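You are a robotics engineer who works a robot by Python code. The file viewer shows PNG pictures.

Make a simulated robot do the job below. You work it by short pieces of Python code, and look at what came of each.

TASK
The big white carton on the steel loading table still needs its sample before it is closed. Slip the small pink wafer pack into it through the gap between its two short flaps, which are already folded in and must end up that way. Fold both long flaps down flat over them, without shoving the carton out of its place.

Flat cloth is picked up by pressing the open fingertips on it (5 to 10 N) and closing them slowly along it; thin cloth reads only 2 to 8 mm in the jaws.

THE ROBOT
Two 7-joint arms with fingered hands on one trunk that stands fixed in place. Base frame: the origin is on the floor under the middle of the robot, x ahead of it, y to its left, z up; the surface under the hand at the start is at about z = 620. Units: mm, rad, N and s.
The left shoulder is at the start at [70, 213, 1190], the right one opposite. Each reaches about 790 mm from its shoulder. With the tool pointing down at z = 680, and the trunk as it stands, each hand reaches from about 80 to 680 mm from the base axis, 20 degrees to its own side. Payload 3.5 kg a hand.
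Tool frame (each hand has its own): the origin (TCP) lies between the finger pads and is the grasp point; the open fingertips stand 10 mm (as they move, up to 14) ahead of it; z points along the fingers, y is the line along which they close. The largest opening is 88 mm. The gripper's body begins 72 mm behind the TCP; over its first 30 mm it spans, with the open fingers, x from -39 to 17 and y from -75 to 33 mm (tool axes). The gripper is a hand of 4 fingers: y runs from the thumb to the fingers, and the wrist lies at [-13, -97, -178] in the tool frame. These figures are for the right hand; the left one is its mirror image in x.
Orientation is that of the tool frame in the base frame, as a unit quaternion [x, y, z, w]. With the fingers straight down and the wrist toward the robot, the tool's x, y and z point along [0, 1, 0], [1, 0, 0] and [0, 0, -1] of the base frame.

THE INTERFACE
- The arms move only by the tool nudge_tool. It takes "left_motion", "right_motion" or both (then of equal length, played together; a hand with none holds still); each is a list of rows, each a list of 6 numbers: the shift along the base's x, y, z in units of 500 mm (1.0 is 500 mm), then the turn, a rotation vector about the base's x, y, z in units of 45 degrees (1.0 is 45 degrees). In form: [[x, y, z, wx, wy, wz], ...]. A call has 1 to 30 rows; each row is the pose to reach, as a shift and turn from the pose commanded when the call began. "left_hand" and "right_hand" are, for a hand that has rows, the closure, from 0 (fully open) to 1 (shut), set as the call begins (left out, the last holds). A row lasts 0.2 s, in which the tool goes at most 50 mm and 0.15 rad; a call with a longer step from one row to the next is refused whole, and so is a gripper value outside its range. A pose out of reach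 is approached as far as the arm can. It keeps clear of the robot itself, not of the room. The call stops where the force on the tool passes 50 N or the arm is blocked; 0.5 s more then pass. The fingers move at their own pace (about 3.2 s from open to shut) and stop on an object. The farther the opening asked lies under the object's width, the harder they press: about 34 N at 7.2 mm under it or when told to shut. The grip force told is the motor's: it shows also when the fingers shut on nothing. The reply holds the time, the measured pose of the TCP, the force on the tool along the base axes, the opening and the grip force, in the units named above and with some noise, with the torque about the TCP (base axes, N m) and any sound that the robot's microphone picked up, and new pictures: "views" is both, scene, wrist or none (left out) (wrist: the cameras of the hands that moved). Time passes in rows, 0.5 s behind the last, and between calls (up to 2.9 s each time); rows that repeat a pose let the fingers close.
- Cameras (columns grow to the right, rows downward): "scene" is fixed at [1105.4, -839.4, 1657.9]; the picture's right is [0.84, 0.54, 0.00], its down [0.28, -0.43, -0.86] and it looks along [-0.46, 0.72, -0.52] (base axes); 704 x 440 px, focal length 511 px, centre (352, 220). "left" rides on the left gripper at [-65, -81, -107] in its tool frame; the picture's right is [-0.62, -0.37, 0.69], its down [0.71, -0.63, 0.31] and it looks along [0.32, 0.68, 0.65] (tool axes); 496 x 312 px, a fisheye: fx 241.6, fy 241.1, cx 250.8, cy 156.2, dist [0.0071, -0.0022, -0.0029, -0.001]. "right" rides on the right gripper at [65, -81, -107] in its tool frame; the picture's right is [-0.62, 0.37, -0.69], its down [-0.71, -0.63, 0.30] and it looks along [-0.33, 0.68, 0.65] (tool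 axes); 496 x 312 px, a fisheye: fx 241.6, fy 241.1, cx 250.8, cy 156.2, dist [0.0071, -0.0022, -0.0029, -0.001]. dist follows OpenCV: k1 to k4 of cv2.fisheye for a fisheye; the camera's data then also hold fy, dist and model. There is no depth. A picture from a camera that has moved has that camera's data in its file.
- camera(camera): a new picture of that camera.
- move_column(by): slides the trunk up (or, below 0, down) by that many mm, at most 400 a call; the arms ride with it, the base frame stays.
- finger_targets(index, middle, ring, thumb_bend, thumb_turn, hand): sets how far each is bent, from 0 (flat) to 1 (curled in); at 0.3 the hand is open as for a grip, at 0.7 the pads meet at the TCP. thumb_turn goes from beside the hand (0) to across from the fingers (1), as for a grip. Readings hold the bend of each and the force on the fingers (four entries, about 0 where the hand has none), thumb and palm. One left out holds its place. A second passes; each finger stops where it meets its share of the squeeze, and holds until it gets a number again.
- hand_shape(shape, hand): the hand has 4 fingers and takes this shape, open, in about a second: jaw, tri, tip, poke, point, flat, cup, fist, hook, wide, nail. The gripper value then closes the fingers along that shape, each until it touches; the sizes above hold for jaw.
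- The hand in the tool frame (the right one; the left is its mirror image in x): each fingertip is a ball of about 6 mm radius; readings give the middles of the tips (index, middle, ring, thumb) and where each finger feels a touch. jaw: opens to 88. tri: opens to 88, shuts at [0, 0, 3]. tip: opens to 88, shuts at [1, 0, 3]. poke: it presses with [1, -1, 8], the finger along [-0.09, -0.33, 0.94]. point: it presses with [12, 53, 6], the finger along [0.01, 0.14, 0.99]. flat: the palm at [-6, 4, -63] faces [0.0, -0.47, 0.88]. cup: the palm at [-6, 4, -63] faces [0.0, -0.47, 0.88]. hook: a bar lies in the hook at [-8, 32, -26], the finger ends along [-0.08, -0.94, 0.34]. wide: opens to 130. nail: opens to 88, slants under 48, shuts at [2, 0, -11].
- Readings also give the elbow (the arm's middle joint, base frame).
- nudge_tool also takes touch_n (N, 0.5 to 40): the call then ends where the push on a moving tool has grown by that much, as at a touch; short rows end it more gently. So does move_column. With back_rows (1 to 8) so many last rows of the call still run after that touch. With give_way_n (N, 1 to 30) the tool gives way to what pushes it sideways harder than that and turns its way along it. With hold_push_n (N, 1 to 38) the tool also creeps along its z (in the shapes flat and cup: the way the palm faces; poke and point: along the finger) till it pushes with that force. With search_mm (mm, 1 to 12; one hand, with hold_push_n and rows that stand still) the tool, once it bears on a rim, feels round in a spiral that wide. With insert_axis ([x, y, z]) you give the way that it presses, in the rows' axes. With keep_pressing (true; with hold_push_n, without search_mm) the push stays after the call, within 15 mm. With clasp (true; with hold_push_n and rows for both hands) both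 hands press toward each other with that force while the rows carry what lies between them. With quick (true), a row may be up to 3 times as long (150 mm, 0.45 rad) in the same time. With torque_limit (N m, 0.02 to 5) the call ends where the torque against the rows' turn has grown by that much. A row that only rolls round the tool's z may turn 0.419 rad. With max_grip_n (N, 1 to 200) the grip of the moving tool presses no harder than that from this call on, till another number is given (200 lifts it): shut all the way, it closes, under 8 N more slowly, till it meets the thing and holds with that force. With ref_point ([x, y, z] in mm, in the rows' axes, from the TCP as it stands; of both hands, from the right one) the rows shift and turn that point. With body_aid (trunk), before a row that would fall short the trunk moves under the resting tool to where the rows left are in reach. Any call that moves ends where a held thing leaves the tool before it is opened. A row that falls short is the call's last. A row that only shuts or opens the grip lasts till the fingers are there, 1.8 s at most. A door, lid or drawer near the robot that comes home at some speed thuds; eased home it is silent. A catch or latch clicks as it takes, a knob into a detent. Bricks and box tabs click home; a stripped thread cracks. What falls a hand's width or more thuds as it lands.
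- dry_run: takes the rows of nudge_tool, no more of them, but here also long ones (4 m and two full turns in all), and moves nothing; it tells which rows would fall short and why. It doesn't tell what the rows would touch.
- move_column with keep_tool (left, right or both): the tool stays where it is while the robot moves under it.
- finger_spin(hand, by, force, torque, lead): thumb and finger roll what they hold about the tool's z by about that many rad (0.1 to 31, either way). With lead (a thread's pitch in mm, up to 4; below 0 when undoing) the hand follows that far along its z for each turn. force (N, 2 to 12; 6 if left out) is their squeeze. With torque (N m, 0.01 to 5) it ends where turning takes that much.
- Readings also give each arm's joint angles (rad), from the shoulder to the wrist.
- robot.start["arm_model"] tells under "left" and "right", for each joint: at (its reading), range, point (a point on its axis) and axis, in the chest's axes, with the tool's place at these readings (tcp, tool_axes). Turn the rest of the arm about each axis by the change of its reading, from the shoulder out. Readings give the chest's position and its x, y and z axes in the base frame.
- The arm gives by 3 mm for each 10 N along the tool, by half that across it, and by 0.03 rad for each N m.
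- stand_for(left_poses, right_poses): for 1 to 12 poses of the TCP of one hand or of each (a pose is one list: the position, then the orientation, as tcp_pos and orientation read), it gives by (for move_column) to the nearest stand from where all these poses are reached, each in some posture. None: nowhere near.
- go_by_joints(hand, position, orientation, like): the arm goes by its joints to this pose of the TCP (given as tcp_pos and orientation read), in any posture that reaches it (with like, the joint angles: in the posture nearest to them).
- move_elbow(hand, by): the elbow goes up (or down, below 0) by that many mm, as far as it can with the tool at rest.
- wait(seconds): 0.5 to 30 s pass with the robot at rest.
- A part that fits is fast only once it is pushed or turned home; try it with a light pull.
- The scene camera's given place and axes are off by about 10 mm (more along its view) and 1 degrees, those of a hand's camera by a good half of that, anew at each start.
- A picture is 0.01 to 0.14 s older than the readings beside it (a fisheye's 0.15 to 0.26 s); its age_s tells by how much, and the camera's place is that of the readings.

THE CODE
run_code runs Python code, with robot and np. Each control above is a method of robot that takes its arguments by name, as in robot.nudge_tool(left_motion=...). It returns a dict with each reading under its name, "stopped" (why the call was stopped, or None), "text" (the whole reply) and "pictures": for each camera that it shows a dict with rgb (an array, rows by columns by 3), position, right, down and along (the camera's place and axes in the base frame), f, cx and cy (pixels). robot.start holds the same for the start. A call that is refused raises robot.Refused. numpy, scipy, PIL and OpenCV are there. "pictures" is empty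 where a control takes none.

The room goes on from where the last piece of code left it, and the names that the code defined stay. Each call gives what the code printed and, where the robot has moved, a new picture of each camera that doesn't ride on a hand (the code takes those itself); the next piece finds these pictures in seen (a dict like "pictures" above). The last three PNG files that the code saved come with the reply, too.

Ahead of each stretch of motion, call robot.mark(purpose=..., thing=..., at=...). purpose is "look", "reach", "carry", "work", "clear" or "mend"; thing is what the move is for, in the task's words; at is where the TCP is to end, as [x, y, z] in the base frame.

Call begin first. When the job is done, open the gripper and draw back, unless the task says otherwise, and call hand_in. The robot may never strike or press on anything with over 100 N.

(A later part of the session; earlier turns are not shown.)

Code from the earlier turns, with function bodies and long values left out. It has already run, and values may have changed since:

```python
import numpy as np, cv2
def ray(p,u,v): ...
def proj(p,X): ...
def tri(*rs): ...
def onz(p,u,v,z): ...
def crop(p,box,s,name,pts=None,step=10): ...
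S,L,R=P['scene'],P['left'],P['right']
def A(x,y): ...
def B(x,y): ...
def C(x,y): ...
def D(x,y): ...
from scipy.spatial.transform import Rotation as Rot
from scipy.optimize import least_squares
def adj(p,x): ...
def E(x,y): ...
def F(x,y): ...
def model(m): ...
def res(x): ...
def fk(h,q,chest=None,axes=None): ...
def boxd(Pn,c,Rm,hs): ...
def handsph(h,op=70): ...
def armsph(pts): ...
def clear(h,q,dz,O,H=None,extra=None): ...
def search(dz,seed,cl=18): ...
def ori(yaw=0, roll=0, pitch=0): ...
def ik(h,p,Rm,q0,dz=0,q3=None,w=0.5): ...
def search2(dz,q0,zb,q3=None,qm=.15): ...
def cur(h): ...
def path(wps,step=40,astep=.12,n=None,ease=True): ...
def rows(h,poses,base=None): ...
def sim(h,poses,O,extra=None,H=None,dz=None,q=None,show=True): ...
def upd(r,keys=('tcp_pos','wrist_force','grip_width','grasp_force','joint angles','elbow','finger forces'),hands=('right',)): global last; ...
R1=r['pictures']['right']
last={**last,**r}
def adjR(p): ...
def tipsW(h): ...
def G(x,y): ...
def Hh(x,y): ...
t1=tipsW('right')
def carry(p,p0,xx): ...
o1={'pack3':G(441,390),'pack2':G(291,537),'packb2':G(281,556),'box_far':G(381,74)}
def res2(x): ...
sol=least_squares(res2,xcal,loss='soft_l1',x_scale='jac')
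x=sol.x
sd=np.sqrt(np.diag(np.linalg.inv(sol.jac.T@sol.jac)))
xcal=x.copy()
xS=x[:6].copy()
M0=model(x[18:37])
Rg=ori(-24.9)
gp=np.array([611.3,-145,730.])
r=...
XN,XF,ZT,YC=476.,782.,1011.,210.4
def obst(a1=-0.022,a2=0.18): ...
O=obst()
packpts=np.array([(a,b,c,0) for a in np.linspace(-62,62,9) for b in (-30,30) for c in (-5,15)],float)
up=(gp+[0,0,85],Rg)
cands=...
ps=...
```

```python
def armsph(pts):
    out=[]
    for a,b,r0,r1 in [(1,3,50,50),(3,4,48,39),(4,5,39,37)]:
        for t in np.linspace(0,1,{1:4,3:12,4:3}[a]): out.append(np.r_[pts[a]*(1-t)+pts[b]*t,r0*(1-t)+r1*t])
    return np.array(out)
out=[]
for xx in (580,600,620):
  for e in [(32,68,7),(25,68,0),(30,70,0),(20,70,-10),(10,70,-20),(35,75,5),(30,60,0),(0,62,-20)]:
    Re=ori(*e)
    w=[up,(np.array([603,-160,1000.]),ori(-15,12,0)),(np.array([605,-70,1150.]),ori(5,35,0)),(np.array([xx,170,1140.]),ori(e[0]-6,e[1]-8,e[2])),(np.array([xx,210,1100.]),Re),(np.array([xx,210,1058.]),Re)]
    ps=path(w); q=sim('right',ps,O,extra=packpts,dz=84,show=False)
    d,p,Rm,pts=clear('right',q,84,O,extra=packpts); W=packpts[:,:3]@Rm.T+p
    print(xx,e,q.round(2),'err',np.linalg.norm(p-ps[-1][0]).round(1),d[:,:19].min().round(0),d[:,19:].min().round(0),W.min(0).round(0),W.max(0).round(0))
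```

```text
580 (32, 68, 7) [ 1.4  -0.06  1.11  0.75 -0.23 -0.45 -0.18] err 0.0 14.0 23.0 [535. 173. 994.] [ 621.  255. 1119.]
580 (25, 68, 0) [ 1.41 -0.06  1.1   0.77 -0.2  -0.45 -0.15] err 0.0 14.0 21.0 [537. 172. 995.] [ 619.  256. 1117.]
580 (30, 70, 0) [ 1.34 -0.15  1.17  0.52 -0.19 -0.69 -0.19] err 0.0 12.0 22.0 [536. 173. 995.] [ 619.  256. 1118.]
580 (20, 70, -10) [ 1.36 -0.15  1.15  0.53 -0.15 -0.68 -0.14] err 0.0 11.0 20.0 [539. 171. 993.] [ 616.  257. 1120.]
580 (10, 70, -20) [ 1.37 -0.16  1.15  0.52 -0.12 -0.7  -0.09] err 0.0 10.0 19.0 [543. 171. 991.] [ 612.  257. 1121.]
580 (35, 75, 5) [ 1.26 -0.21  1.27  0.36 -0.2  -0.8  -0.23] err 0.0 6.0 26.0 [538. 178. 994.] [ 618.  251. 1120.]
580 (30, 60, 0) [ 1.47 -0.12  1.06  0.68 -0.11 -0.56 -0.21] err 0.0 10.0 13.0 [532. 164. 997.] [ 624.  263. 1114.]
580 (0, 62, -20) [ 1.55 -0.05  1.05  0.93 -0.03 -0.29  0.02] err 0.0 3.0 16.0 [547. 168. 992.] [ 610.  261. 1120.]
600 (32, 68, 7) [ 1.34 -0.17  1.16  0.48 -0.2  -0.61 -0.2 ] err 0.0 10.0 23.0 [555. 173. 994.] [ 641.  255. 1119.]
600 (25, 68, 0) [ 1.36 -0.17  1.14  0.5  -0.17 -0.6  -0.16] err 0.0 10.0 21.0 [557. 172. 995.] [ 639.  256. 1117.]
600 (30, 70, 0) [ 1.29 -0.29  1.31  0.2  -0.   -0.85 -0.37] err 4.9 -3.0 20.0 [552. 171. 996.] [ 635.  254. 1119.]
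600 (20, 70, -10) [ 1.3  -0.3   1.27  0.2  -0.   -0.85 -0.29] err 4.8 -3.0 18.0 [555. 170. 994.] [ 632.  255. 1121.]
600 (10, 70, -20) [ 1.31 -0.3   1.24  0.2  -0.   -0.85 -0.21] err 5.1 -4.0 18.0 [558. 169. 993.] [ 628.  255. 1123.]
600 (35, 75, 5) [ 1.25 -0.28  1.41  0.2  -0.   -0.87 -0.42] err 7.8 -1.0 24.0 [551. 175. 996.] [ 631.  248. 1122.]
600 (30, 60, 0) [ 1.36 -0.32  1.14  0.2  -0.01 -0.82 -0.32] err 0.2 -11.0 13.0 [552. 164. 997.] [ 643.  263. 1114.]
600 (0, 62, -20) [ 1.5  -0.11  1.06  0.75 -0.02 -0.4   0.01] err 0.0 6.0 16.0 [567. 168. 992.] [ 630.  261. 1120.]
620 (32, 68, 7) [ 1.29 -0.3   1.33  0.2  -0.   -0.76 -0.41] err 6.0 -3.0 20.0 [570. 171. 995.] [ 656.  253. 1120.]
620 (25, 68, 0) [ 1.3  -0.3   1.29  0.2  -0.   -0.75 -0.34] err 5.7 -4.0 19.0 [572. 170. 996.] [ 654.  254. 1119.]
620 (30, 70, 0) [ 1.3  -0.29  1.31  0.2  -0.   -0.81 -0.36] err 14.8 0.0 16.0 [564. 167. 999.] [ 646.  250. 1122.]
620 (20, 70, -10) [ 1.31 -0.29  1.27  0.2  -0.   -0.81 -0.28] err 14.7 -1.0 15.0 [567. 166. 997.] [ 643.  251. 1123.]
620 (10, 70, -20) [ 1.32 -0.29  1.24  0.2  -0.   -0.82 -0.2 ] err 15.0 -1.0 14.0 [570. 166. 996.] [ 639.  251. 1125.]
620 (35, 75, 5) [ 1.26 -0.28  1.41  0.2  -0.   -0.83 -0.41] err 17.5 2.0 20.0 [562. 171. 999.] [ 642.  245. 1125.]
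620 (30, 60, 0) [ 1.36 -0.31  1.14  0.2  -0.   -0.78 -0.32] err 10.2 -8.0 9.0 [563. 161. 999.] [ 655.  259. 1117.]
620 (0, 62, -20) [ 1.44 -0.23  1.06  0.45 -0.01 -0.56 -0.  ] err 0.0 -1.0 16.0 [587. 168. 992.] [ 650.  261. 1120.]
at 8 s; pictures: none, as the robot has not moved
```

```python
robot.mark(purpose='carry',thing='small pink wafer pack',at=[580,212,1055])
r=robot.move_column(by=85); upd(r)
assert r['right_grip_width']>45 and r['stopped'] is None
Re=ori(32,68,7)
w=[cur('right'),(np.array([603,-160,1000.]),ori(-15,12,0)),(np.array([603,-70,1145.]),ori(5,35,0)),(np.array([585,160,1140.]),ori(27,62,7)),(np.array([580,210,1112.]),Re)]
ps=path(w); rw=rows('right',ps); tx=robot.dry_run(right_motion=rw)['text']; print(tx)
if 'every row is in reach' in tx:
    r=robot.nudge_tool(right_motion=rw); upd(r)
    R2=robot.camera(camera='right')['pictures']['right']; L2=robot.camera(camera='left')['pictures']['left']; S2=robot.camera(camera='scene')['pictures']['scene']
    p,Rm=cur('right'); W=[p+Rm@np.array([a,b,c]) for a in(-62,62) for b in (-29.5,29.5) for c in (-5,15)]
    mp=[v for k,v in M0.items() if 'pack' not in k]
    crop(carry(R2,R,xcal[12:18]),(0,0,496,312),2,'a.png',mp+W); crop(carry(L2,L,xcal[6:12]),(200,0,496,260),4,'b.png',mp+W); crop(adj(S2,xS),(200,80,520,300),4,'c.png',mp+W)
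```

```text
stopped: None t 9.2 chest [3.7, 0.8, 1273.9]
right {'tcp_pos': [611.5, -146.8, 813.7], 'wrist_force': [1.3, -0.1, -1.1], 'grip_width': 54.4, 'grasp_force': 9.9, 'joint angles': [1.452, -0.002, 0.578, 0.972, 0.684, 0.267, 0.098], 'elbow': [359.8, -196.2, 1220.8], 'finger forces': [5.7, 2.8, 1.2, 0.0, 9.7, 0.1]}
[]
every row is in reach
right fingertips at the last pose, as now bent (base frame): [[608.0, 229.0, 1118.0], [611.0, 225.0, 1105.0], [615.0, 218.0, 1093.0], [549.0, 198.0, 1110.0]]
stopped: None t 13.6 chest [3.4, 1.0, 1274.4]
right {'tcp_pos': [580.9, 209.2, 1112.2], 'wrist_force': [-1.1, 0.7, -0.8], 'grip_width': 54.6, 'grasp_force': 10.0, 'joint angles': [1.552, 0.002, 1.093, 0.937, -0.209, -0.374, -0.096], 'elbow': [363.1, -188.0, 1256.1], 'finger forces': [5.5, 2.8, 1.6, 0.0, 9.9, 0.0]}
["right joints allow a turn about the tool's z of: [1.047, -0.524]"]
at 14 s; pictures: scene, a.png, b.png, c.png
```

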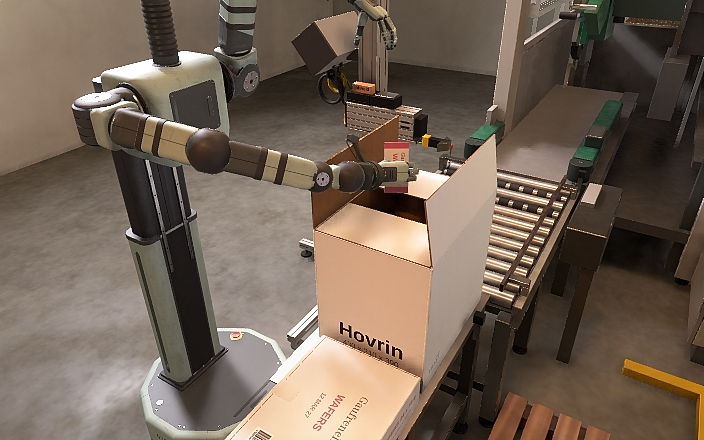

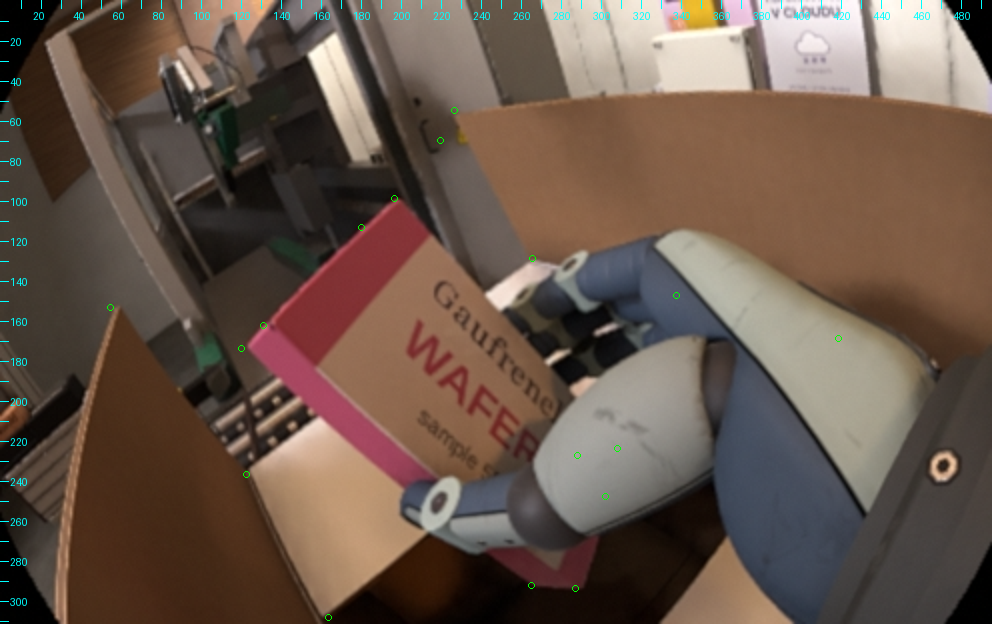

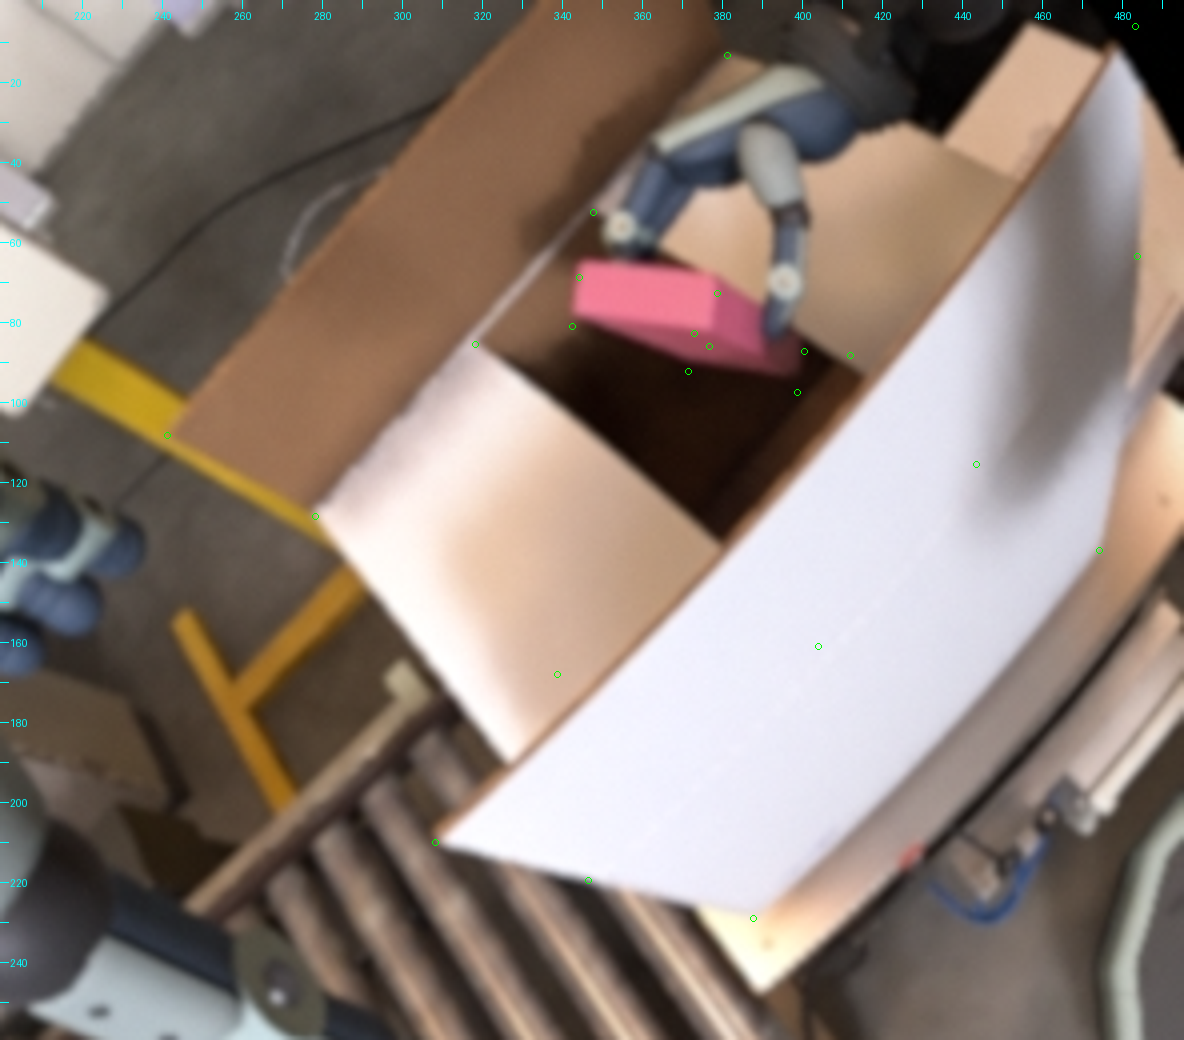

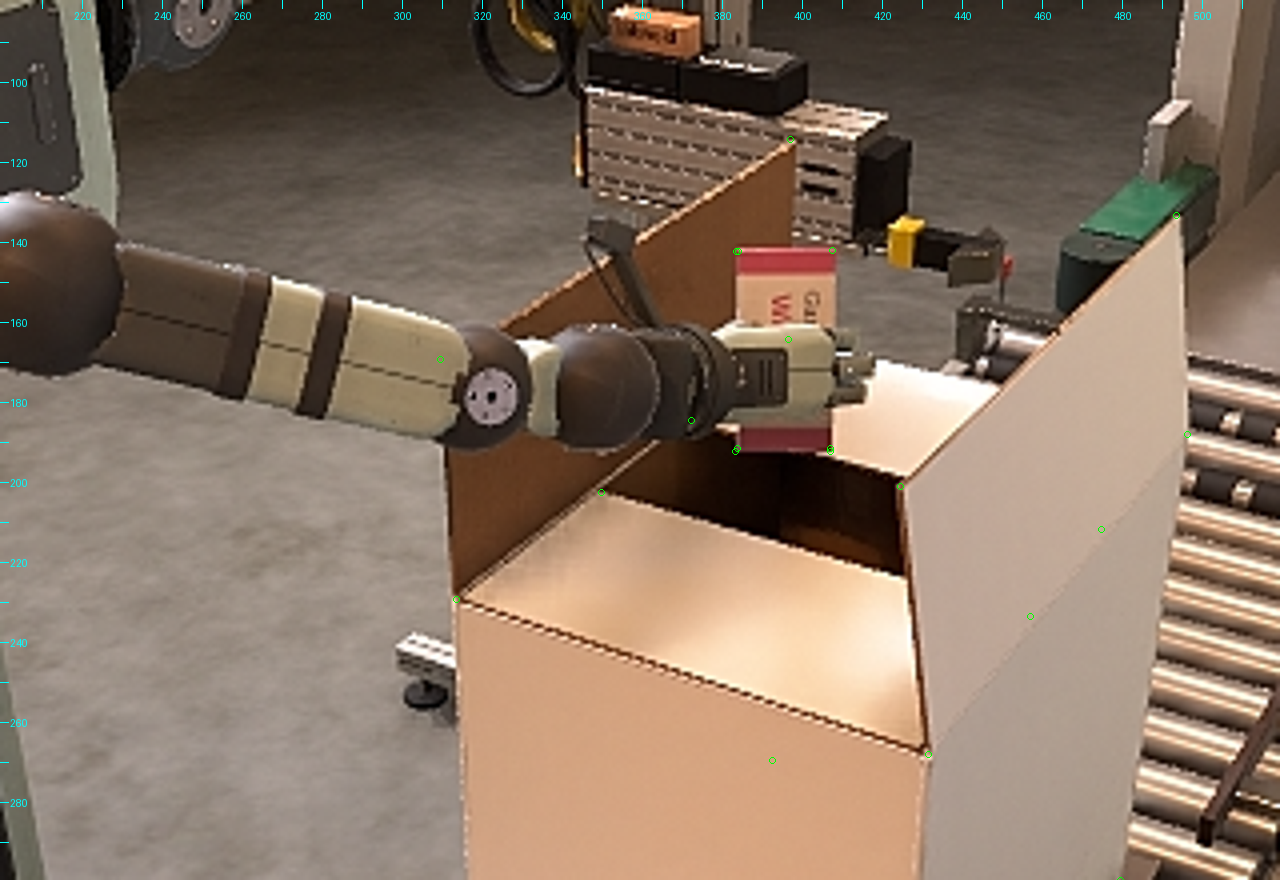

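```python
ps=path([cur('right'),(np.array([581,213,1052.]),Re)],n=5)
sim('right',ps,O,extra=packpts)
r=robot.nudge_tool(right_motion=rows('right',ps)); upd(r)
L2=robot.camera(camera='left')['pictures']['left']; S2=robot.camera(camera='scene')['pictures']['scene']
crop(carry(L2,L,xcal[6:12]),(200,0,496,260),3,'b.png',mp); crop(adj(S2,xS),(200,80,520,300),4,'c.png',mp)
```

```text
[ 581.  210. 1106.] [ 1.53 -0.02  1.09  0.89 -0.22 -0.39 -0.1 ] err 0.0 arm 21.0 near hand 43.0 sR 22
[ 581.  211. 1092.] [ 1.49 -0.03  1.09  0.85 -0.23 -0.41 -0.12] err 0.0 arm 18.0 near hand 32.0 sR 22
[ 581.  212. 1073.] [ 1.44 -0.06  1.08  0.79 -0.25 -0.43 -0.14] err 0.0 arm 15.0 near hand 24.0 sR 22
[ 581.  213. 1059.] [ 1.4  -0.08  1.08  0.73 -0.26 -0.46 -0.15] err 0.0 arm 12.0 near hand 25.0 sR 22
[ 581.  213. 1052.] [ 1.38 -0.09  1.08  0.7  -0.26 -0.47 -0.16] err 0.0 arm 11.0 near hand 28.0 sR 22
stopped: None t 15.8 chest [3.5, 1.4, 1275.3]
right {'tcp_pos': [580.3, 215.5, 1053.0], 'wrist_force': [0.4, 0.3, -0.1], 'grip_width': 54.7, 'grasp_force': 9.6, 'joint angles': [1.393, -0.082, 1.068, 0.738, -0.274, -0.445, -0.154], 'elbow': [354.2, -162.3, 1207.1], 'finger forces': [5.4, 2.6, 1.1, 0.0, 9.5, 0.0]}
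["right joints allow a turn about the tool's z of: [1.047, -0.349]"]
at 16 s; pictures: scene, b.png, c.png
```

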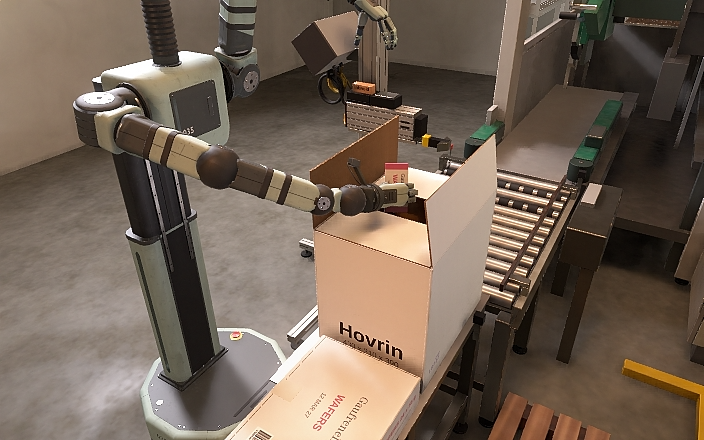

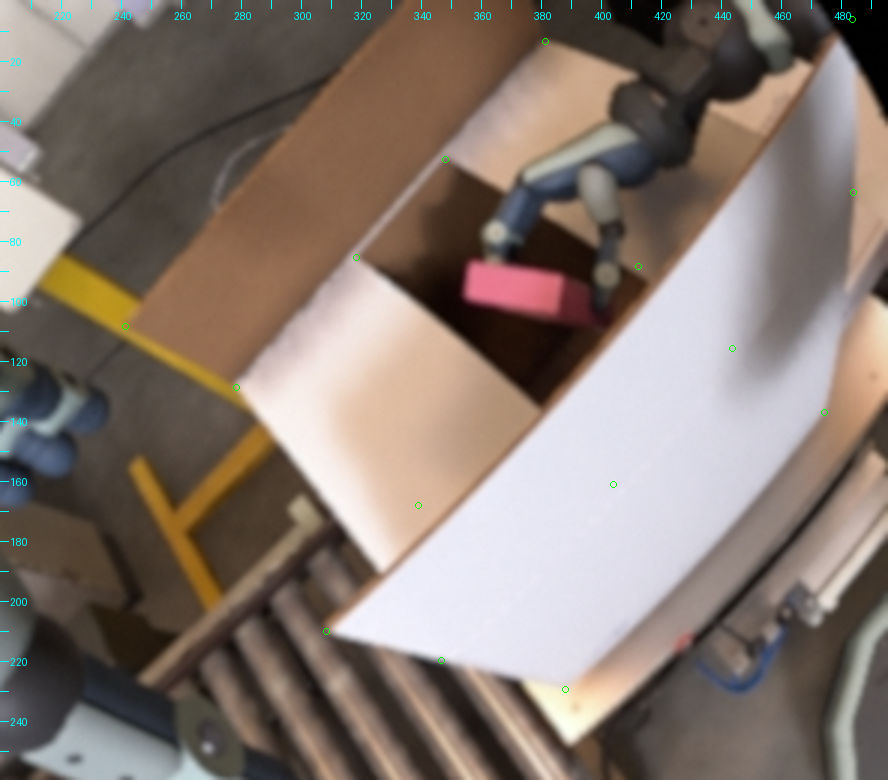

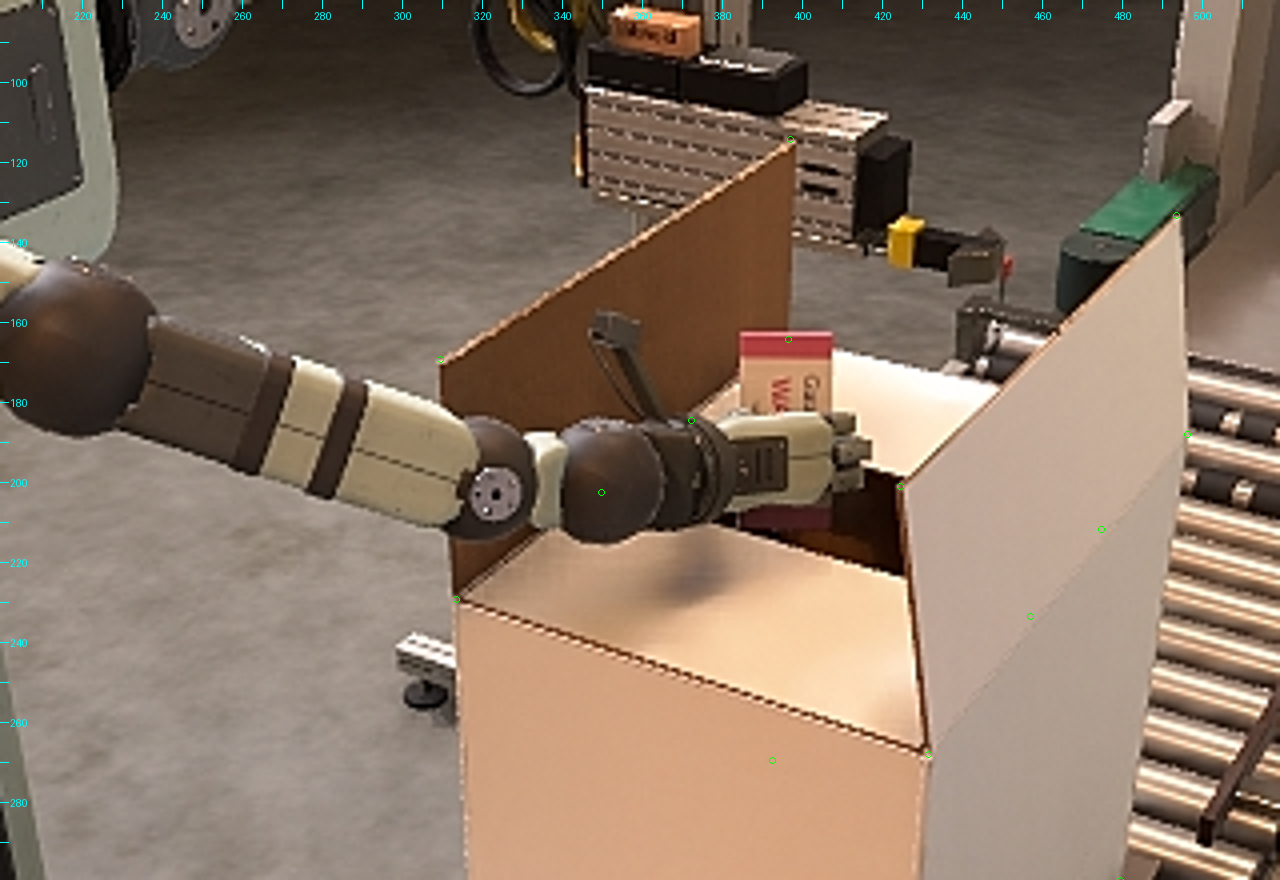

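```python
robot.mark(purpose='clear',thing='small pink wafer pack',at=[580,215,1053])
r=robot.nudge_tool(right_motion=[[0]*6]*2,right_hand=0); upd(r)
L2=robot.camera(camera='left')['pictures']['left']; R2=robot.camera(camera='right')['pictures']['right']
crop(carry(L2,L,xcal[6:12]),(200,0,496,260),3,'b.png',mp); crop(R2,(0,0,496,312),2,'c.png')
```

```text
stopped: None t 18.0 chest [3.4, 1.4, 1275.3]
right {'tcp_pos': [580.4, 215.9, 1052.8], 'wrist_force': [0.1, -0.1, -0.2], 'grip_width': 87.1, 'grasp_force': 0.0, 'joint angles': [1.393, -0.084, 1.068, 0.735, -0.274, -0.445, -0.154], 'elbow': [354.2, -162.3, 1207.1], 'finger forces': [0.0, 0.1, 0.0, 0.1, 0.0, 0.0]}
["right joints allow a turn about the tool's z of: [1.047, -0.349]", 'heard: thud']
at 18 s; pictures: scene, b.png, c.png
```

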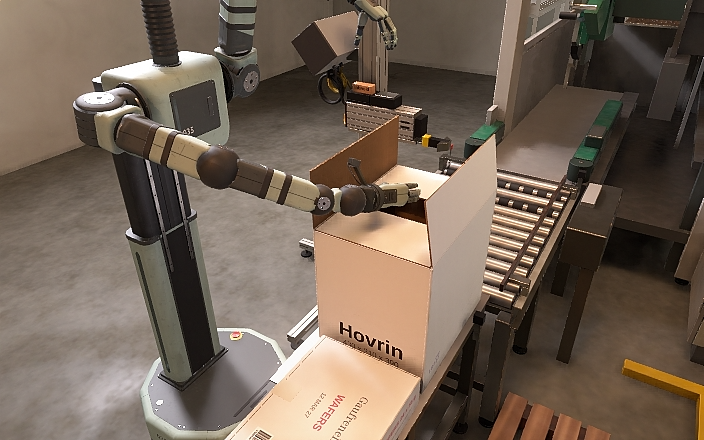

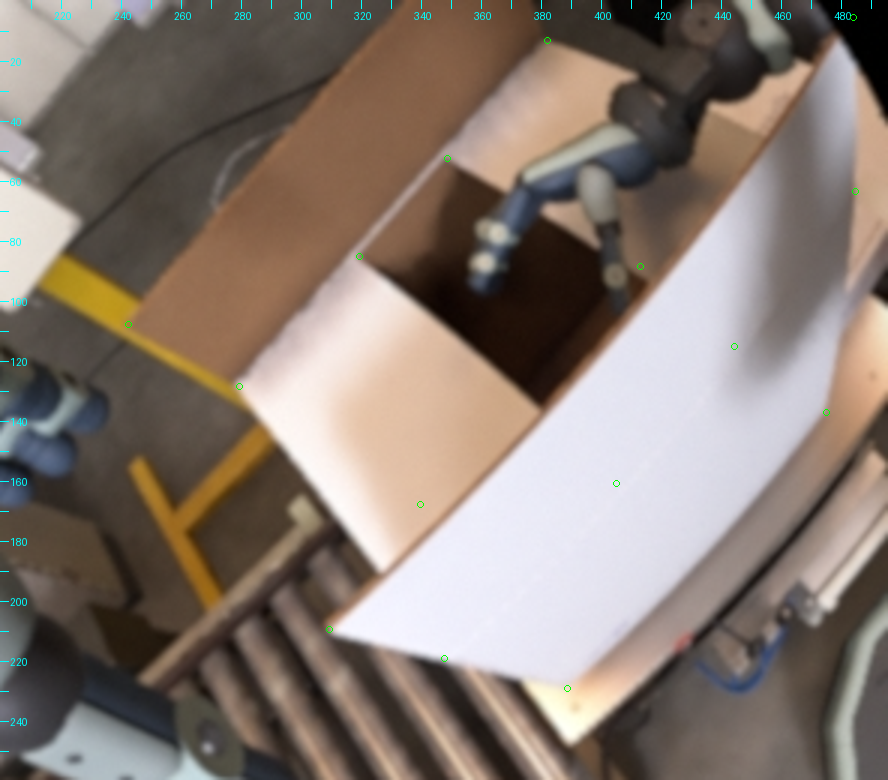

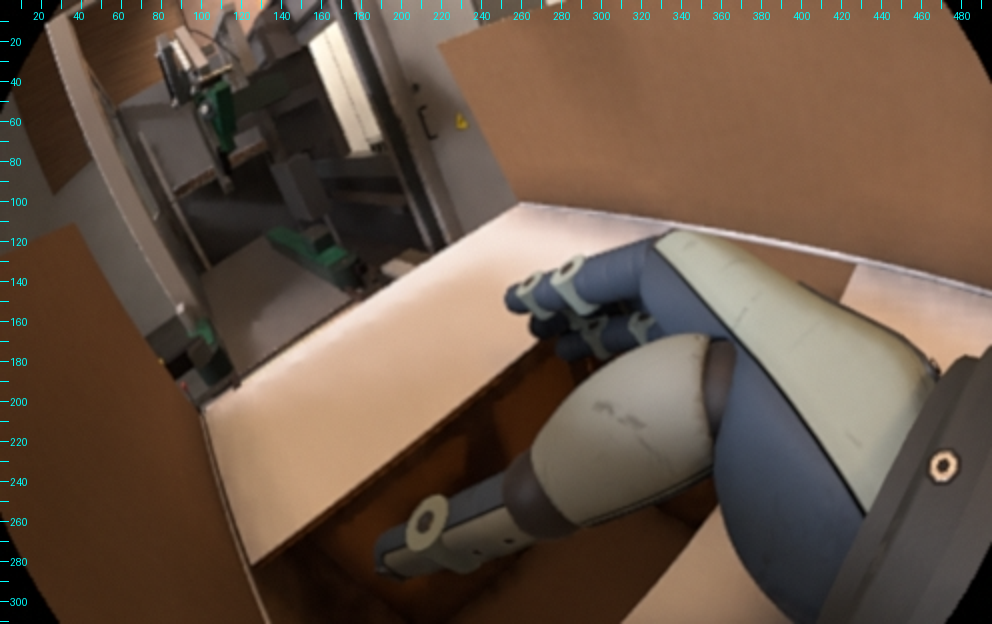

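```python
TIP=np.array([9.2,50.3,2.8])  # left middle fingertip
ZH=ZT+2
def nearpose(a,y,Rm,r=125,off=8):
    a=np.radians(a); t=np.array([XN+r*np.sin(a)-off*np.cos(a),y,ZH+r*np.cos(a)+off*np.sin(a)]); return t-Rm@TIP,Rm
def farpose(a,y,Rm,r=122,off=8):
    a=np.radians(a); t=np.array([XF-r*np.sin(a)+off*np.cos(a),y,ZH+r*np.cos(a)+off*np.sin(a)]); return t-Rm@TIP,Rm
HL=handsph('left',88); HR=handsph('right',88)
print(last['left_joint angles'],last['left_tcp_pos'])
wr=[cur('right'),(np.array([590,170,1095.]),Re),(np.array([600,20,1110.]),ori(28,64,7)),(np.array([590,-120,1100.]),ori(24,62,7))]
psr=path(wr,n=11); sim('right',psr,O,H=HR)
yn=245
p0=nearpose(-1,yn,ori(0,0,8),off=32)
psl=path([cur('left'),(np.array([398,290,1240.]),ori(0,0,5)),p0],n=11)
q=sim('left',psl,O,H=HL)
As=np.linspace(0,90,10); fold=[nearpose(a,yn,ori(0,0,8-14*a/90)) for a in As]
q=sim('left',fold,[obst(np.radians(a)) for a in As],H=HL,q=q)
print(robot.dry_run(left_motion=rows('left',psl+fold),right_motion=rows('right',psr+[psr[-1]]*10))['text'])
```

```text
[2.911, -0.162, -1.155, 1.754, -1.159, -0.62, -0.007] [411.4, 384.7, 1359.1]
[ 583.  207. 1064.] [ 1.41 -0.07  1.07  0.75 -0.27 -0.46 -0.14] err 0.0 arm 19.0 near hand 33.0 near 20
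[ 587.  186. 1086.] [ 1.48  0.02  1.07  0.86 -0.26 -0.45 -0.12] err 0.0 arm 39.0 near hand 43.0 near 20
[ 592.  155. 1098.] [ 1.53  0.11  1.06  0.96 -0.27 -0.45 -0.12] err 0.0 arm 62.0 near hand 52.0 near 20
[ 595.  118. 1104.] [ 1.57  0.22  1.03  1.06 -0.28 -0.45 -0.13] err 0.0 arm 87.0 near hand 57.0 near 20
[ 598.   78. 1108.] [ 1.62  0.32  1.    1.15 -0.28 -0.44 -0.16] err 0.0 arm 111.0 near hand 66.0 near 20
[ 600.   38. 1110.] [ 1.66  0.42  0.97  1.22 -0.29 -0.45 -0.18] err 0.0 arm 140.0 near hand 70.0 near 12
[ 600.   -1. 1110.] [ 1.69  0.51  0.94  1.27 -0.29 -0.48 -0.2 ] err 0.0 arm 171.0 near hand 71.0 near 12
[ 598.  -39. 1108.] [ 1.71  0.6   0.91  1.31 -0.3  -0.51 -0.23] err 0.0 arm 203.0 near hand 76.0 sR 8
[ 595.  -78. 1105.] [ 1.73  0.68  0.87  1.33 -0.31 -0.55 -0.25] err 0.0 arm 235.0 near hand 93.0 wR 8
[ 592. -107. 1102.] [ 1.74  0.74  0.85  1.34 -0.32 -0.58 -0.27] err 0.0 arm 261.0 near hand 112.0 sR 8
[ 590. -120. 1100.] [ 1.74  0.76  0.84  1.34 -0.33 -0.59 -0.28] err 0.0 arm 272.0 near hand 122.0 wR 8
[ 410.  377. 1352.] [ 2.9  -0.18 -1.16  1.8  -1.15 -0.59 -0.03] err 0.0 arm 358.0 near hand 176.0 near 8
[ 408.  362. 1335.] [ 2.89 -0.25 -1.16  1.91 -1.13 -0.52 -0.07] err 0.0 arm 344.0 near hand 161.0 near 8
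[ 405.  343. 1313.] [ 2.88 -0.32 -1.15  2.04 -1.12 -0.44 -0.13] err 0.0 arm 325.0 near hand 139.0 near 8
[ 403.  324. 1290.] [ 2.87 -0.38 -1.13  2.17 -1.1  -0.35 -0.17] err 0.0 arm 306.0 near hand 118.0 near 8
[ 400.  307. 1266.] [ 2.95 -0.38 -0.99  2.28 -0.96 -0.28 -0.23] err 0.8 arm 286.0 near hand 95.0 near 8
[ 398.  291. 1241.] [ 2.95 -0.38 -0.93  2.37 -0.92 -0.18 -0.28] err 4.0 arm 266.0 near hand 71.0 near 8
[ 396.  276. 1216.] [ 2.95 -0.38 -0.84  2.46 -0.86 -0.06 -0.31] err 3.9 arm 248.0 near hand 49.0 near 8
[ 395.  262. 1190.] [ 2.93 -0.38 -0.74  2.49 -0.8   0.03 -0.28] err 8.3 arm 229.0 near hand 27.0 near 8
[ 393.  249. 1163.] [ 2.85 -0.38 -0.69  2.49 -0.78  0.11 -0.25] err 19.1 arm 206.0 near hand 7.0 near 8
[ 392.  240. 1143.] [ 2.79 -0.38 -0.64  2.49 -0.77  0.18 -0.23] err 25.5 arm 188.0 near hand -2.0 near 9
[ 392.  236. 1133.] [ 2.76 -0.38 -0.62  2.49 -0.76  0.22 -0.22] err 28.0 arm 180.0 near hand -4.0 near 9
[ 418.  236. 1134.] [ 2.74 -0.38 -0.57  2.49 -0.72  0.32 -0.19] err 9.1 arm 175.0 near hand -10.0 near 1
[ 440.  236. 1135.] [ 2.73 -0.38 -0.54  2.44 -0.68  0.32 -0.13] err 0.0 arm 187.0 near hand -1.0 near 9
[ 461.  236. 1132.] [ 2.68 -0.38 -0.52  2.34 -0.65  0.26 -0.06] err 0.0 arm 191.0 near hand 0.0 near 8
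[ 481.  236. 1125.] [ 2.63 -0.37 -0.51  2.24 -0.62  0.22  0.  ] err 0.0 arm 196.0 near hand 1.0 near 8
[ 500.  236. 1115.] [ 2.56 -0.36 -0.51  2.15 -0.6   0.18  0.05] err 0.0 arm 200.0 near hand 1.0 near 8
[ 516.  236. 1102.] [ 2.5  -0.34 -0.5   2.06 -0.58  0.15  0.09] err 0.0 arm 203.0 near hand 1.0 near 8
[ 530.  236. 1086.] [ 2.43 -0.32 -0.49  1.98 -0.56  0.12  0.12] err 0.0 arm 202.0 near hand 2.0 near 8
[ 541.  236. 1069.] [ 2.36 -0.31 -0.48  1.91 -0.54  0.1   0.14] err 0.0 arm 194.0 near hand 2.0 near 8
[ 548.  236. 1049.] [ 2.3  -0.29 -0.48  1.84 -0.52  0.09  0.16] err 0.0 arm 183.0 near hand 2.0 near 8
[ 551.  236. 1029.] [ 2.23 -0.28 -0.47  1.79 -0.5   0.08  0.17] err 0.0 arm 166.0 near hand 2.0 near 8
left hand would fall short: row 4, 5, 6, 7, 8, 9, 10, 11, 12, 13, 14, 15, 16, 17 (row 4: the arm would meet the robot's body; short by 19.0 mm and 0.017 rad; another posture of the arm reaches the last pose; with body_aid the robot looks for a place from which the rows are in reach)
left fingertips at the last pose, as now bent (base frame): [[599.0, 228.0, 1023.0], [600.0, 242.0, 1022.0], [600.0, 256.0, 1025.0], [500.0, 233.0, 1034.0]]
right fingertips at the last pose, as now bent (base frame): [[634.0, -102.0, 1106.0], [638.0, -107.0, 1093.0], [642.0, -116.0, 1082.0], [542.0, -136.0, 1096.0]]
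at 18 s; pictures: scene
```

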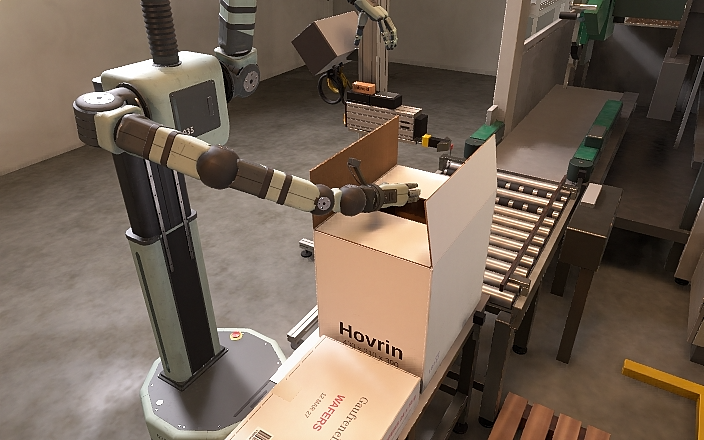

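```python
TIPR=np.array([-9.2,50.3,2.8])
def nearpose(a,y,Rm,r=125,off=8):
    a=np.radians(a); t=np.array([XN+r*np.sin(a)-off*np.cos(a),y,ZH+r*np.cos(a)+off*np.sin(a)]); return t-Rm@TIPR,Rm
yn=135
p0=nearpose(-1,yn,ori(8,0,10),off=34)
wr=[cur('right'),(np.array([585,185,1110.]),ori(31,65,7)),(np.array([565,140,1205.]),ori(24,42,8)),(np.array([480,125,1232.]),ori(14,16,8)),(np.array([402,130,1205.]),ori(9,2,10)),p0]
psr=path(wr); q=sim('right',psr,O,H=HR)
As=np.linspace(0,90,10); fold=[nearpose(a,yn,ori(8,0,10-16*a/90)) for a in As]
q=sim('right',fold,[obst(np.radians(a)) for a in As],H=HR,q=q)
print(robot.dry_run(right_motion=rows('right',psr+fold))['text'])
yf=300
f0=farpose(10,yf,ori(0,0,14),off=28)
wl=[cur('left'),(np.array([640,325,1270.]),ori(0,0,12)),(np.array([735,293,1205.]),ori(0,0,16)),f0]
psl=path(wl); q=sim('left',psl,O,H=HL)
Af=np.linspace(10,90,9); foldf=[farpose(a,yf,ori(0,0,14-14*(a-10)/80)) for a in Af]
q=sim('left',foldf,[obst(np.pi/2,np.radians(a)) for a in Af],H=HL,q=q)
print(robot.dry_run(left_motion=rows('left',psl+foldf))['text'])
```

```text
[ 582.  209. 1065.] [ 1.42 -0.07  1.07  0.75 -0.26 -0.45 -0.14] err 0.0 arm 17.0 near hand 32.0 near 20
[ 584.  195. 1090.] [ 1.51  0.01  1.06  0.89 -0.24 -0.4  -0.12] err 0.0 arm 30.0 near hand 41.0 near 20
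[ 585.  180. 1121.] [ 1.63  0.08  1.05  1.05 -0.19 -0.34 -0.11] err 0.0 arm 41.0 near hand 56.0 near 12
[ 582.  165. 1151.] [ 1.77  0.14  1.02  1.2  -0.1  -0.26 -0.1 ] err 0.0 arm 59.0 near hand 53.0 near 12
[ 576.  152. 1179.] [ 1.93  0.17  1.    1.34  0.01 -0.18 -0.08] err 0.0 arm 82.0 near hand 48.0 near 12
[ 568.  143. 1200.] [ 2.06  0.17  0.99  1.43  0.12 -0.12 -0.06] err 0.0 arm 108.0 near hand 47.0 near 12
[ 559.  137. 1211.] [ 2.17  0.15  0.98  1.5   0.23 -0.08 -0.02] err 0.0 arm 127.0 near hand 46.0 near 12
[ 543.  132. 1220.] [ 2.27  0.12  0.98  1.58  0.34 -0.05  0.03] err 0.0 arm 147.0 near hand 44.0 near 12
[ 523.  128. 1227.] [ 2.38  0.08  1.    1.66  0.45 -0.03  0.1 ] err 0.0 arm 167.0 near hand 46.0 near 12
[ 499.  126. 1231.] [ 2.48  0.02  1.02  1.72  0.57 -0.03  0.18] err 0.0 arm 186.0 near hand 53.0 near 12
[ 473.  125. 1232.] [ 2.57 -0.05  1.06  1.78  0.68 -0.05  0.27] err 0.0 arm 205.0 near hand 66.0 near 12
[ 433.  127. 1223.] [ 2.68 -0.16  1.13  1.85  0.81 -0.08  0.4 ] err 0.0 arm 225.0 near hand 53.0 near 8
[ 403.  130. 1207.] [ 2.74 -0.27  1.2   1.89  0.9  -0.11  0.51] err 0.0 arm 236.0 near hand 41.0 near 8
[ 394.  133. 1180.] [ 2.72 -0.34  1.2   1.91  0.92 -0.08  0.58] err 0.0 arm 226.0 near hand 24.0 near 8
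[ 390.  136. 1148.] [ 2.58 -0.38  1.25  1.9   1.06  0.02  0.6 ] err 0.0 arm 210.0 near hand 20.0 near 9
[ 389.  137. 1131.] [ 2.43 -0.38  1.3   1.88  1.21  0.11  0.58] err 0.0 arm 202.0 near hand 19.0 near 9
[ 417.  137. 1132.] [ 2.39 -0.36  1.24  1.81  1.16  0.13  0.48] err 0.0 arm 181.0 near hand -6.0 near 9
[ 439.  137. 1133.] [ 2.36 -0.33  1.2   1.73  1.11  0.1   0.38] err 0.0 arm 186.0 near hand -2.0 near 9
[ 460.  137. 1130.] [ 2.33 -0.32  1.15  1.64  1.06  0.06  0.28] err 0.0 arm 190.0 near hand -1.0 near 8
[ 480.  137. 1124.] [ 2.28 -0.32  1.11  1.55  1.02  0.03  0.2 ] err 0.0 arm 195.0 near hand -1.0 near 8
[ 499.  137. 1114.] [ 2.24 -0.33  1.06  1.46  0.98 -0.01  0.13] err 0.0 arm 200.0 near hand -0.0 near 8
[ 515.  137. 1101.] [ 2.18 -0.35  1.01  1.36  0.95 -0.05  0.06] err 0.0 arm 202.0 near hand 0.0 near 8
[ 529.  137. 1086.] [ 2.13 -0.37  0.97  1.27  0.92 -0.09  0.01] err 0.0 arm 200.0 near hand 1.0 near 8
[ 540.  137. 1068.] [ 2.05 -0.38  0.95  1.18  0.91 -0.11 -0.05] err 0.0 arm 193.0 near hand 1.0 near 8
[ 547.  137. 1049.] [ 1.95 -0.38  0.99  1.06  0.96 -0.08 -0.16] err 0.0 arm 182.0 near hand 1.0 near 8
[ 550.  137. 1029.] [ 1.84 -0.38  1.06  0.95  1.02 -0.04 -0.28] err 0.0 arm 166.0 near hand 2.0 near 8
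right hand would fall short: row 16 (row 16: the arm would meet the robot's body; short by 15.0 mm and 0.0 rad; another posture of the arm reaches the last pose; with body_aid the robot looks for a place from which the rows are in reach)
right fingertips at the last pose, as now bent (base frame): [[596.0, 147.0, 1021.0], [600.0, 134.0, 1020.0], [603.0, 120.0, 1024.0], [501.0, 129.0, 1033.0]]
[ 424.  382. 1356.] [ 2.88 -0.15 -1.13  1.73 -1.14 -0.59  0.01] err 0.0 arm 357.0 near hand 181.0 near 8
[ 451.  376. 1349.] [ 2.84 -0.15 -1.09  1.71 -1.11 -0.52  0.04] err 0.0 arm 340.0 near hand 177.0 near 8
[ 485.  368. 1338.] [ 2.78 -0.15 -1.03  1.67 -1.07 -0.44  0.07] err 0.0 arm 318.0 near hand 163.0 near 12
[ 519.  359. 1326.] [ 2.71 -0.15 -0.98  1.63 -1.02 -0.36  0.11] err 0.0 arm 295.0 near hand 146.0 near 12
[ 552.  350. 1312.] [ 2.64 -0.14 -0.93  1.57 -0.97 -0.29  0.15] err 0.0 arm 274.0 near hand 133.0 near 12
[ 584.  341. 1298.] [ 2.57 -0.14 -0.88  1.51 -0.92 -0.23  0.19] err 0.0 arm 254.0 near hand 129.0 near 12
[ 616.  332. 1282.] [ 2.5  -0.13 -0.84  1.44 -0.86 -0.18  0.23] err 0.0 arm 235.0 near hand 133.0 near 12
[ 648.  323. 1266.] [ 2.42 -0.12 -0.79  1.35 -0.8  -0.15  0.28] err 0.0 arm 218.0 near hand 117.0 far 8
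[ 684.  311. 1249.] [ 2.32 -0.1  -0.74  1.21 -0.73 -0.13  0.34] err 0.0 arm 205.0 near hand 90.0 far 0
[ 718.  299. 1229.] [ 2.22 -0.07 -0.7   1.06 -0.66 -0.13  0.39] err 0.0 arm 195.0 near hand 70.0 far 0
[ 735.  293. 1205.] [ 2.14 -0.06 -0.68  1.   -0.61 -0.12  0.41] err 0.0 arm 181.0 near hand 52.0 far 0
[ 738.  291. 1173.] [ 2.09 -0.07 -0.67  1.   -0.58 -0.07  0.4 ] err 0.0 arm 157.0 near hand 29.0 far 0
[ 739.  291. 1143.] [ 2.03 -0.07 -0.66  0.99 -0.56 -0.05  0.4 ] err 0.0 arm 136.0 near hand 22.0 far 0
[ 739.  291. 1129.] [ 2.   -0.06 -0.65  0.98 -0.55 -0.04  0.4 ] err 0.0 arm 127.0 near hand 12.0 far 2
[ 719.  291. 1125.] [ 2.05 -0.11 -0.67  1.14 -0.56  0.04  0.36] err 0.0 arm 166.0 far hand -1.0 far 0
[ 698.  291. 1122.] [ 2.1  -0.14 -0.68  1.25 -0.59  0.07  0.33] err 0.0 arm 163.0 far hand -1.0 far 0
[ 678.  291. 1116.] [ 2.13 -0.16 -0.69  1.35 -0.62  0.09  0.3 ] err 0.0 arm 162.0 far hand -0.0 far 0
[ 660.  291. 1107.] [ 2.15 -0.18 -0.69  1.43 -0.64  0.1   0.27] err 0.0 arm 162.0 far hand 0.0 far 0
[ 643.  291. 1094.] [ 2.15 -0.2  -0.69  1.49 -0.65  0.12  0.25] err 0.0 arm 164.0 far hand 1.0 far 0
[ 630.  291. 1079.] [ 2.14 -0.2  -0.69  1.53 -0.65  0.13  0.23] err 0.0 arm 167.0 far hand 1.0 far 0
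[ 620.  291. 1062.] [ 2.12 -0.21 -0.69  1.55 -0.65  0.14  0.22] err 0.0 arm 171.0 far hand 1.0 far 0
[ 613.  291. 1043.] [ 2.08 -0.2  -0.68  1.55 -0.65  0.14  0.22] err 0.0 arm 168.0 near hand 2.0 far 8
[ 610.  291. 1024.] [ 2.04 -0.19 -0.67  1.53 -0.64  0.14  0.22] err 0.0 arm 152.0 near hand 2.0 far 8
every row is in reach
left fingertips at the last pose, as now bent (base frame): [[658.0, 283.0, 1023.0], [659.0, 297.0, 1022.0], [659.0, 311.0, 1025.0], [559.0, 288.0, 1024.0]]
at 18 s; pictures: scene
```

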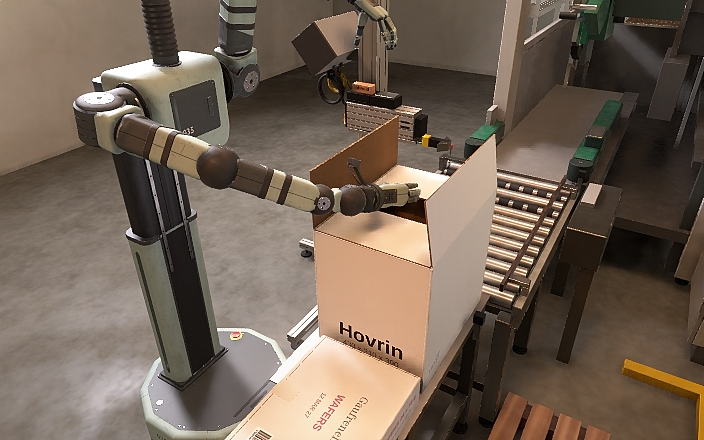

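```python
yn=120
def nori(a): return ori(20,0,10-16*a/90)
p0=nearpose(-1,yn,nori(0),off=36)
wr=[cur('right'),(np.array([585,185,1110.]),ori(31,65,7)),(np.array([565,135,1205.]),ori(27,42,8)),(np.array([480,115,1232.]),ori(22,16,8)),(np.array([402,112,1205.]),ori(20,2,10)),p0]
psr=path(wr); q=sim('right',psr,O,H=HR)
As=np.linspace(0,90,10); fold=[nearpose(a,yn,nori(a)) for a in As]
q=sim('right',fold,[obst(np.radians(a)) for a in As],H=HR,q=q)
tx=robot.dry_run(right_motion=rows('right',psr+fold))['text']; print(tx)
if 'every row is in reach' in tx:
    robot.mark(purpose='reach',thing='near long flap',at=[float(v) for v in p0[0]])
    r=robot.nudge_tool(right_motion=rows('right',psr)); upd(r)
    L2=robot.camera(camera='left')['pictures']['left']; S2=robot.camera(camera='scene')['pictures']['scene']
    crop(carry(L2,L,xcal[6:12]),(200,0,496,260),3,'b.png',mp); crop(adj(S2,xS),(240,80,520,420),3,'c.png',mp)
```

```text
[ 582.  209. 1065.] [ 1.42 -0.07  1.07  0.76 -0.26 -0.45 -0.14] err 0.0 arm 17.0 near hand 32.0 near 20
[ 584.  195. 1092.] [ 1.52  0.01  1.06  0.9  -0.23 -0.4  -0.12] err 0.0 arm 31.0 near hand 41.0 near 20
[ 585.  178. 1123.] [ 1.64  0.09  1.05  1.06 -0.18 -0.33 -0.11] err 0.0 arm 42.0 near hand 56.0 near 12
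[ 581.  161. 1156.] [ 1.8   0.15  1.02  1.22 -0.09 -0.27 -0.1 ] err 0.0 arm 64.0 near hand 53.0 near 12
[ 574.  146. 1185.] [ 1.96  0.18  0.99  1.35  0.01 -0.21 -0.1 ] err 0.0 arm 92.0 near hand 48.0 near 12
[ 566.  136. 1204.] [ 2.09  0.18  0.97  1.43  0.12 -0.17 -0.09] err 0.0 arm 118.0 near hand 48.0 near 12
[ 553.  129. 1215.] [ 2.2   0.16  0.96  1.52  0.21 -0.14 -0.07] err 0.0 arm 136.0 near hand 45.0 near 12
[ 533.  123. 1224.] [ 2.31  0.14  0.96  1.61  0.31 -0.1  -0.03] err 0.0 arm 156.0 near hand 44.0 near 12
[ 508.  118. 1230.] [ 2.43  0.1   0.97  1.7   0.41 -0.08  0.02] err 0.0 arm 176.0 near hand 49.0 near 12
[ 481.  115. 1232.] [ 2.53  0.05  1.    1.79  0.51 -0.06  0.09] err 0.0 arm 195.0 near hand 61.0 near 12
[ 442.  113. 1225.] [ 2.65 -0.03  1.05  1.92  0.63 -0.02  0.2 ] err 0.0 arm 215.0 near hand 57.0 near 8
[ 405.  112. 1208.] [ 2.74 -0.12  1.12  2.02  0.73 -0.    0.33] err 0.0 arm 230.0 near hand 41.0 near 8
[ 393.  112. 1181.] [ 2.73 -0.19  1.13  2.07  0.75  0.06  0.4 ] err 0.0 arm 220.0 near hand 24.0 near 8
[ 388.  112. 1149.] [ 2.69 -0.26  1.11  2.1   0.76  0.14  0.46] err 0.0 arm 204.0 near hand 19.0 near 9
[ 388.  112. 1131.] [ 2.66 -0.3   1.09  2.1   0.76  0.19  0.49] err 0.0 arm 195.0 near hand 17.0 near 9
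[ 418.  112. 1132.] [ 2.61 -0.28  1.02  2.02  0.71  0.19  0.38] err 0.0 arm 173.0 near hand -10.0 near 9
[ 440.  111. 1133.] [ 2.56 -0.26  0.97  1.94  0.67  0.13  0.29] err 0.0 arm 178.0 near hand -6.0 near 9
[ 461.  111. 1130.] [ 2.52 -0.25  0.92  1.85  0.63  0.08  0.21] err 0.0 arm 183.0 near hand -4.0 near 8
[ 481.  111. 1124.] [ 2.46 -0.26  0.88  1.76  0.6   0.03  0.14] err 0.0 arm 188.0 near hand -3.0 near 8
[ 500.  111. 1114.] [ 2.4  -0.27  0.83  1.66  0.57 -0.02  0.08] err 0.0 arm 193.0 near hand -3.0 near 8
[ 516.  111. 1101.] [ 2.34 -0.28  0.79  1.57  0.55 -0.07  0.03] err 0.0 arm 197.0 near hand -2.0 near 8
[ 530.  111. 1086.] [ 2.28 -0.3   0.75  1.48  0.53 -0.11 -0.01] err 0.0 arm 196.0 near hand -1.0 near 8
[ 540.  111. 1068.] [ 2.21 -0.32  0.71  1.4   0.51 -0.15 -0.04] err 0.0 arm 191.0 near hand 0.0 near 8
[ 548.  112. 1049.] [ 2.14 -0.35  0.68  1.32  0.5  -0.18 -0.07] err 0.0 arm 181.0 near hand 1.0 near 8
[ 551.  112. 1029.] [ 2.08 -0.37  0.65  1.26  0.5  -0.21 -0.09] err 0.0 arm 166.0 near hand 2.0 near 8
every row is in reach
right fingertips at the last pose, as now bent (base frame): [[594.0, 131.0, 1021.0], [600.0, 119.0, 1020.0], [605.0, 106.0, 1024.0], [504.0, 93.0, 1033.0]]
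stopped: None t 21.5 chest [2.5, 1.5, 1273.8]
right {'tcp_pos': [386.6, 109.6, 1130.9], 'wrist_force': [0.1, -0.4, 0.5], 'grip_width': 87.0, 'grasp_force': 0.1, 'joint angles': [2.538, -0.227, 1.187, 2.117, 0.92, 0.236, 0.454], 'elbow': [239.4, -120.1, 1501.5], 'finger forces': [0.0, 0.0, 0.0, 0.0, 0.0, 0.0]}
["right joints allow a turn about the tool's z of: [0.0, -2.618]"]
at 21 s; pictures: scene, b.png, c.png
```

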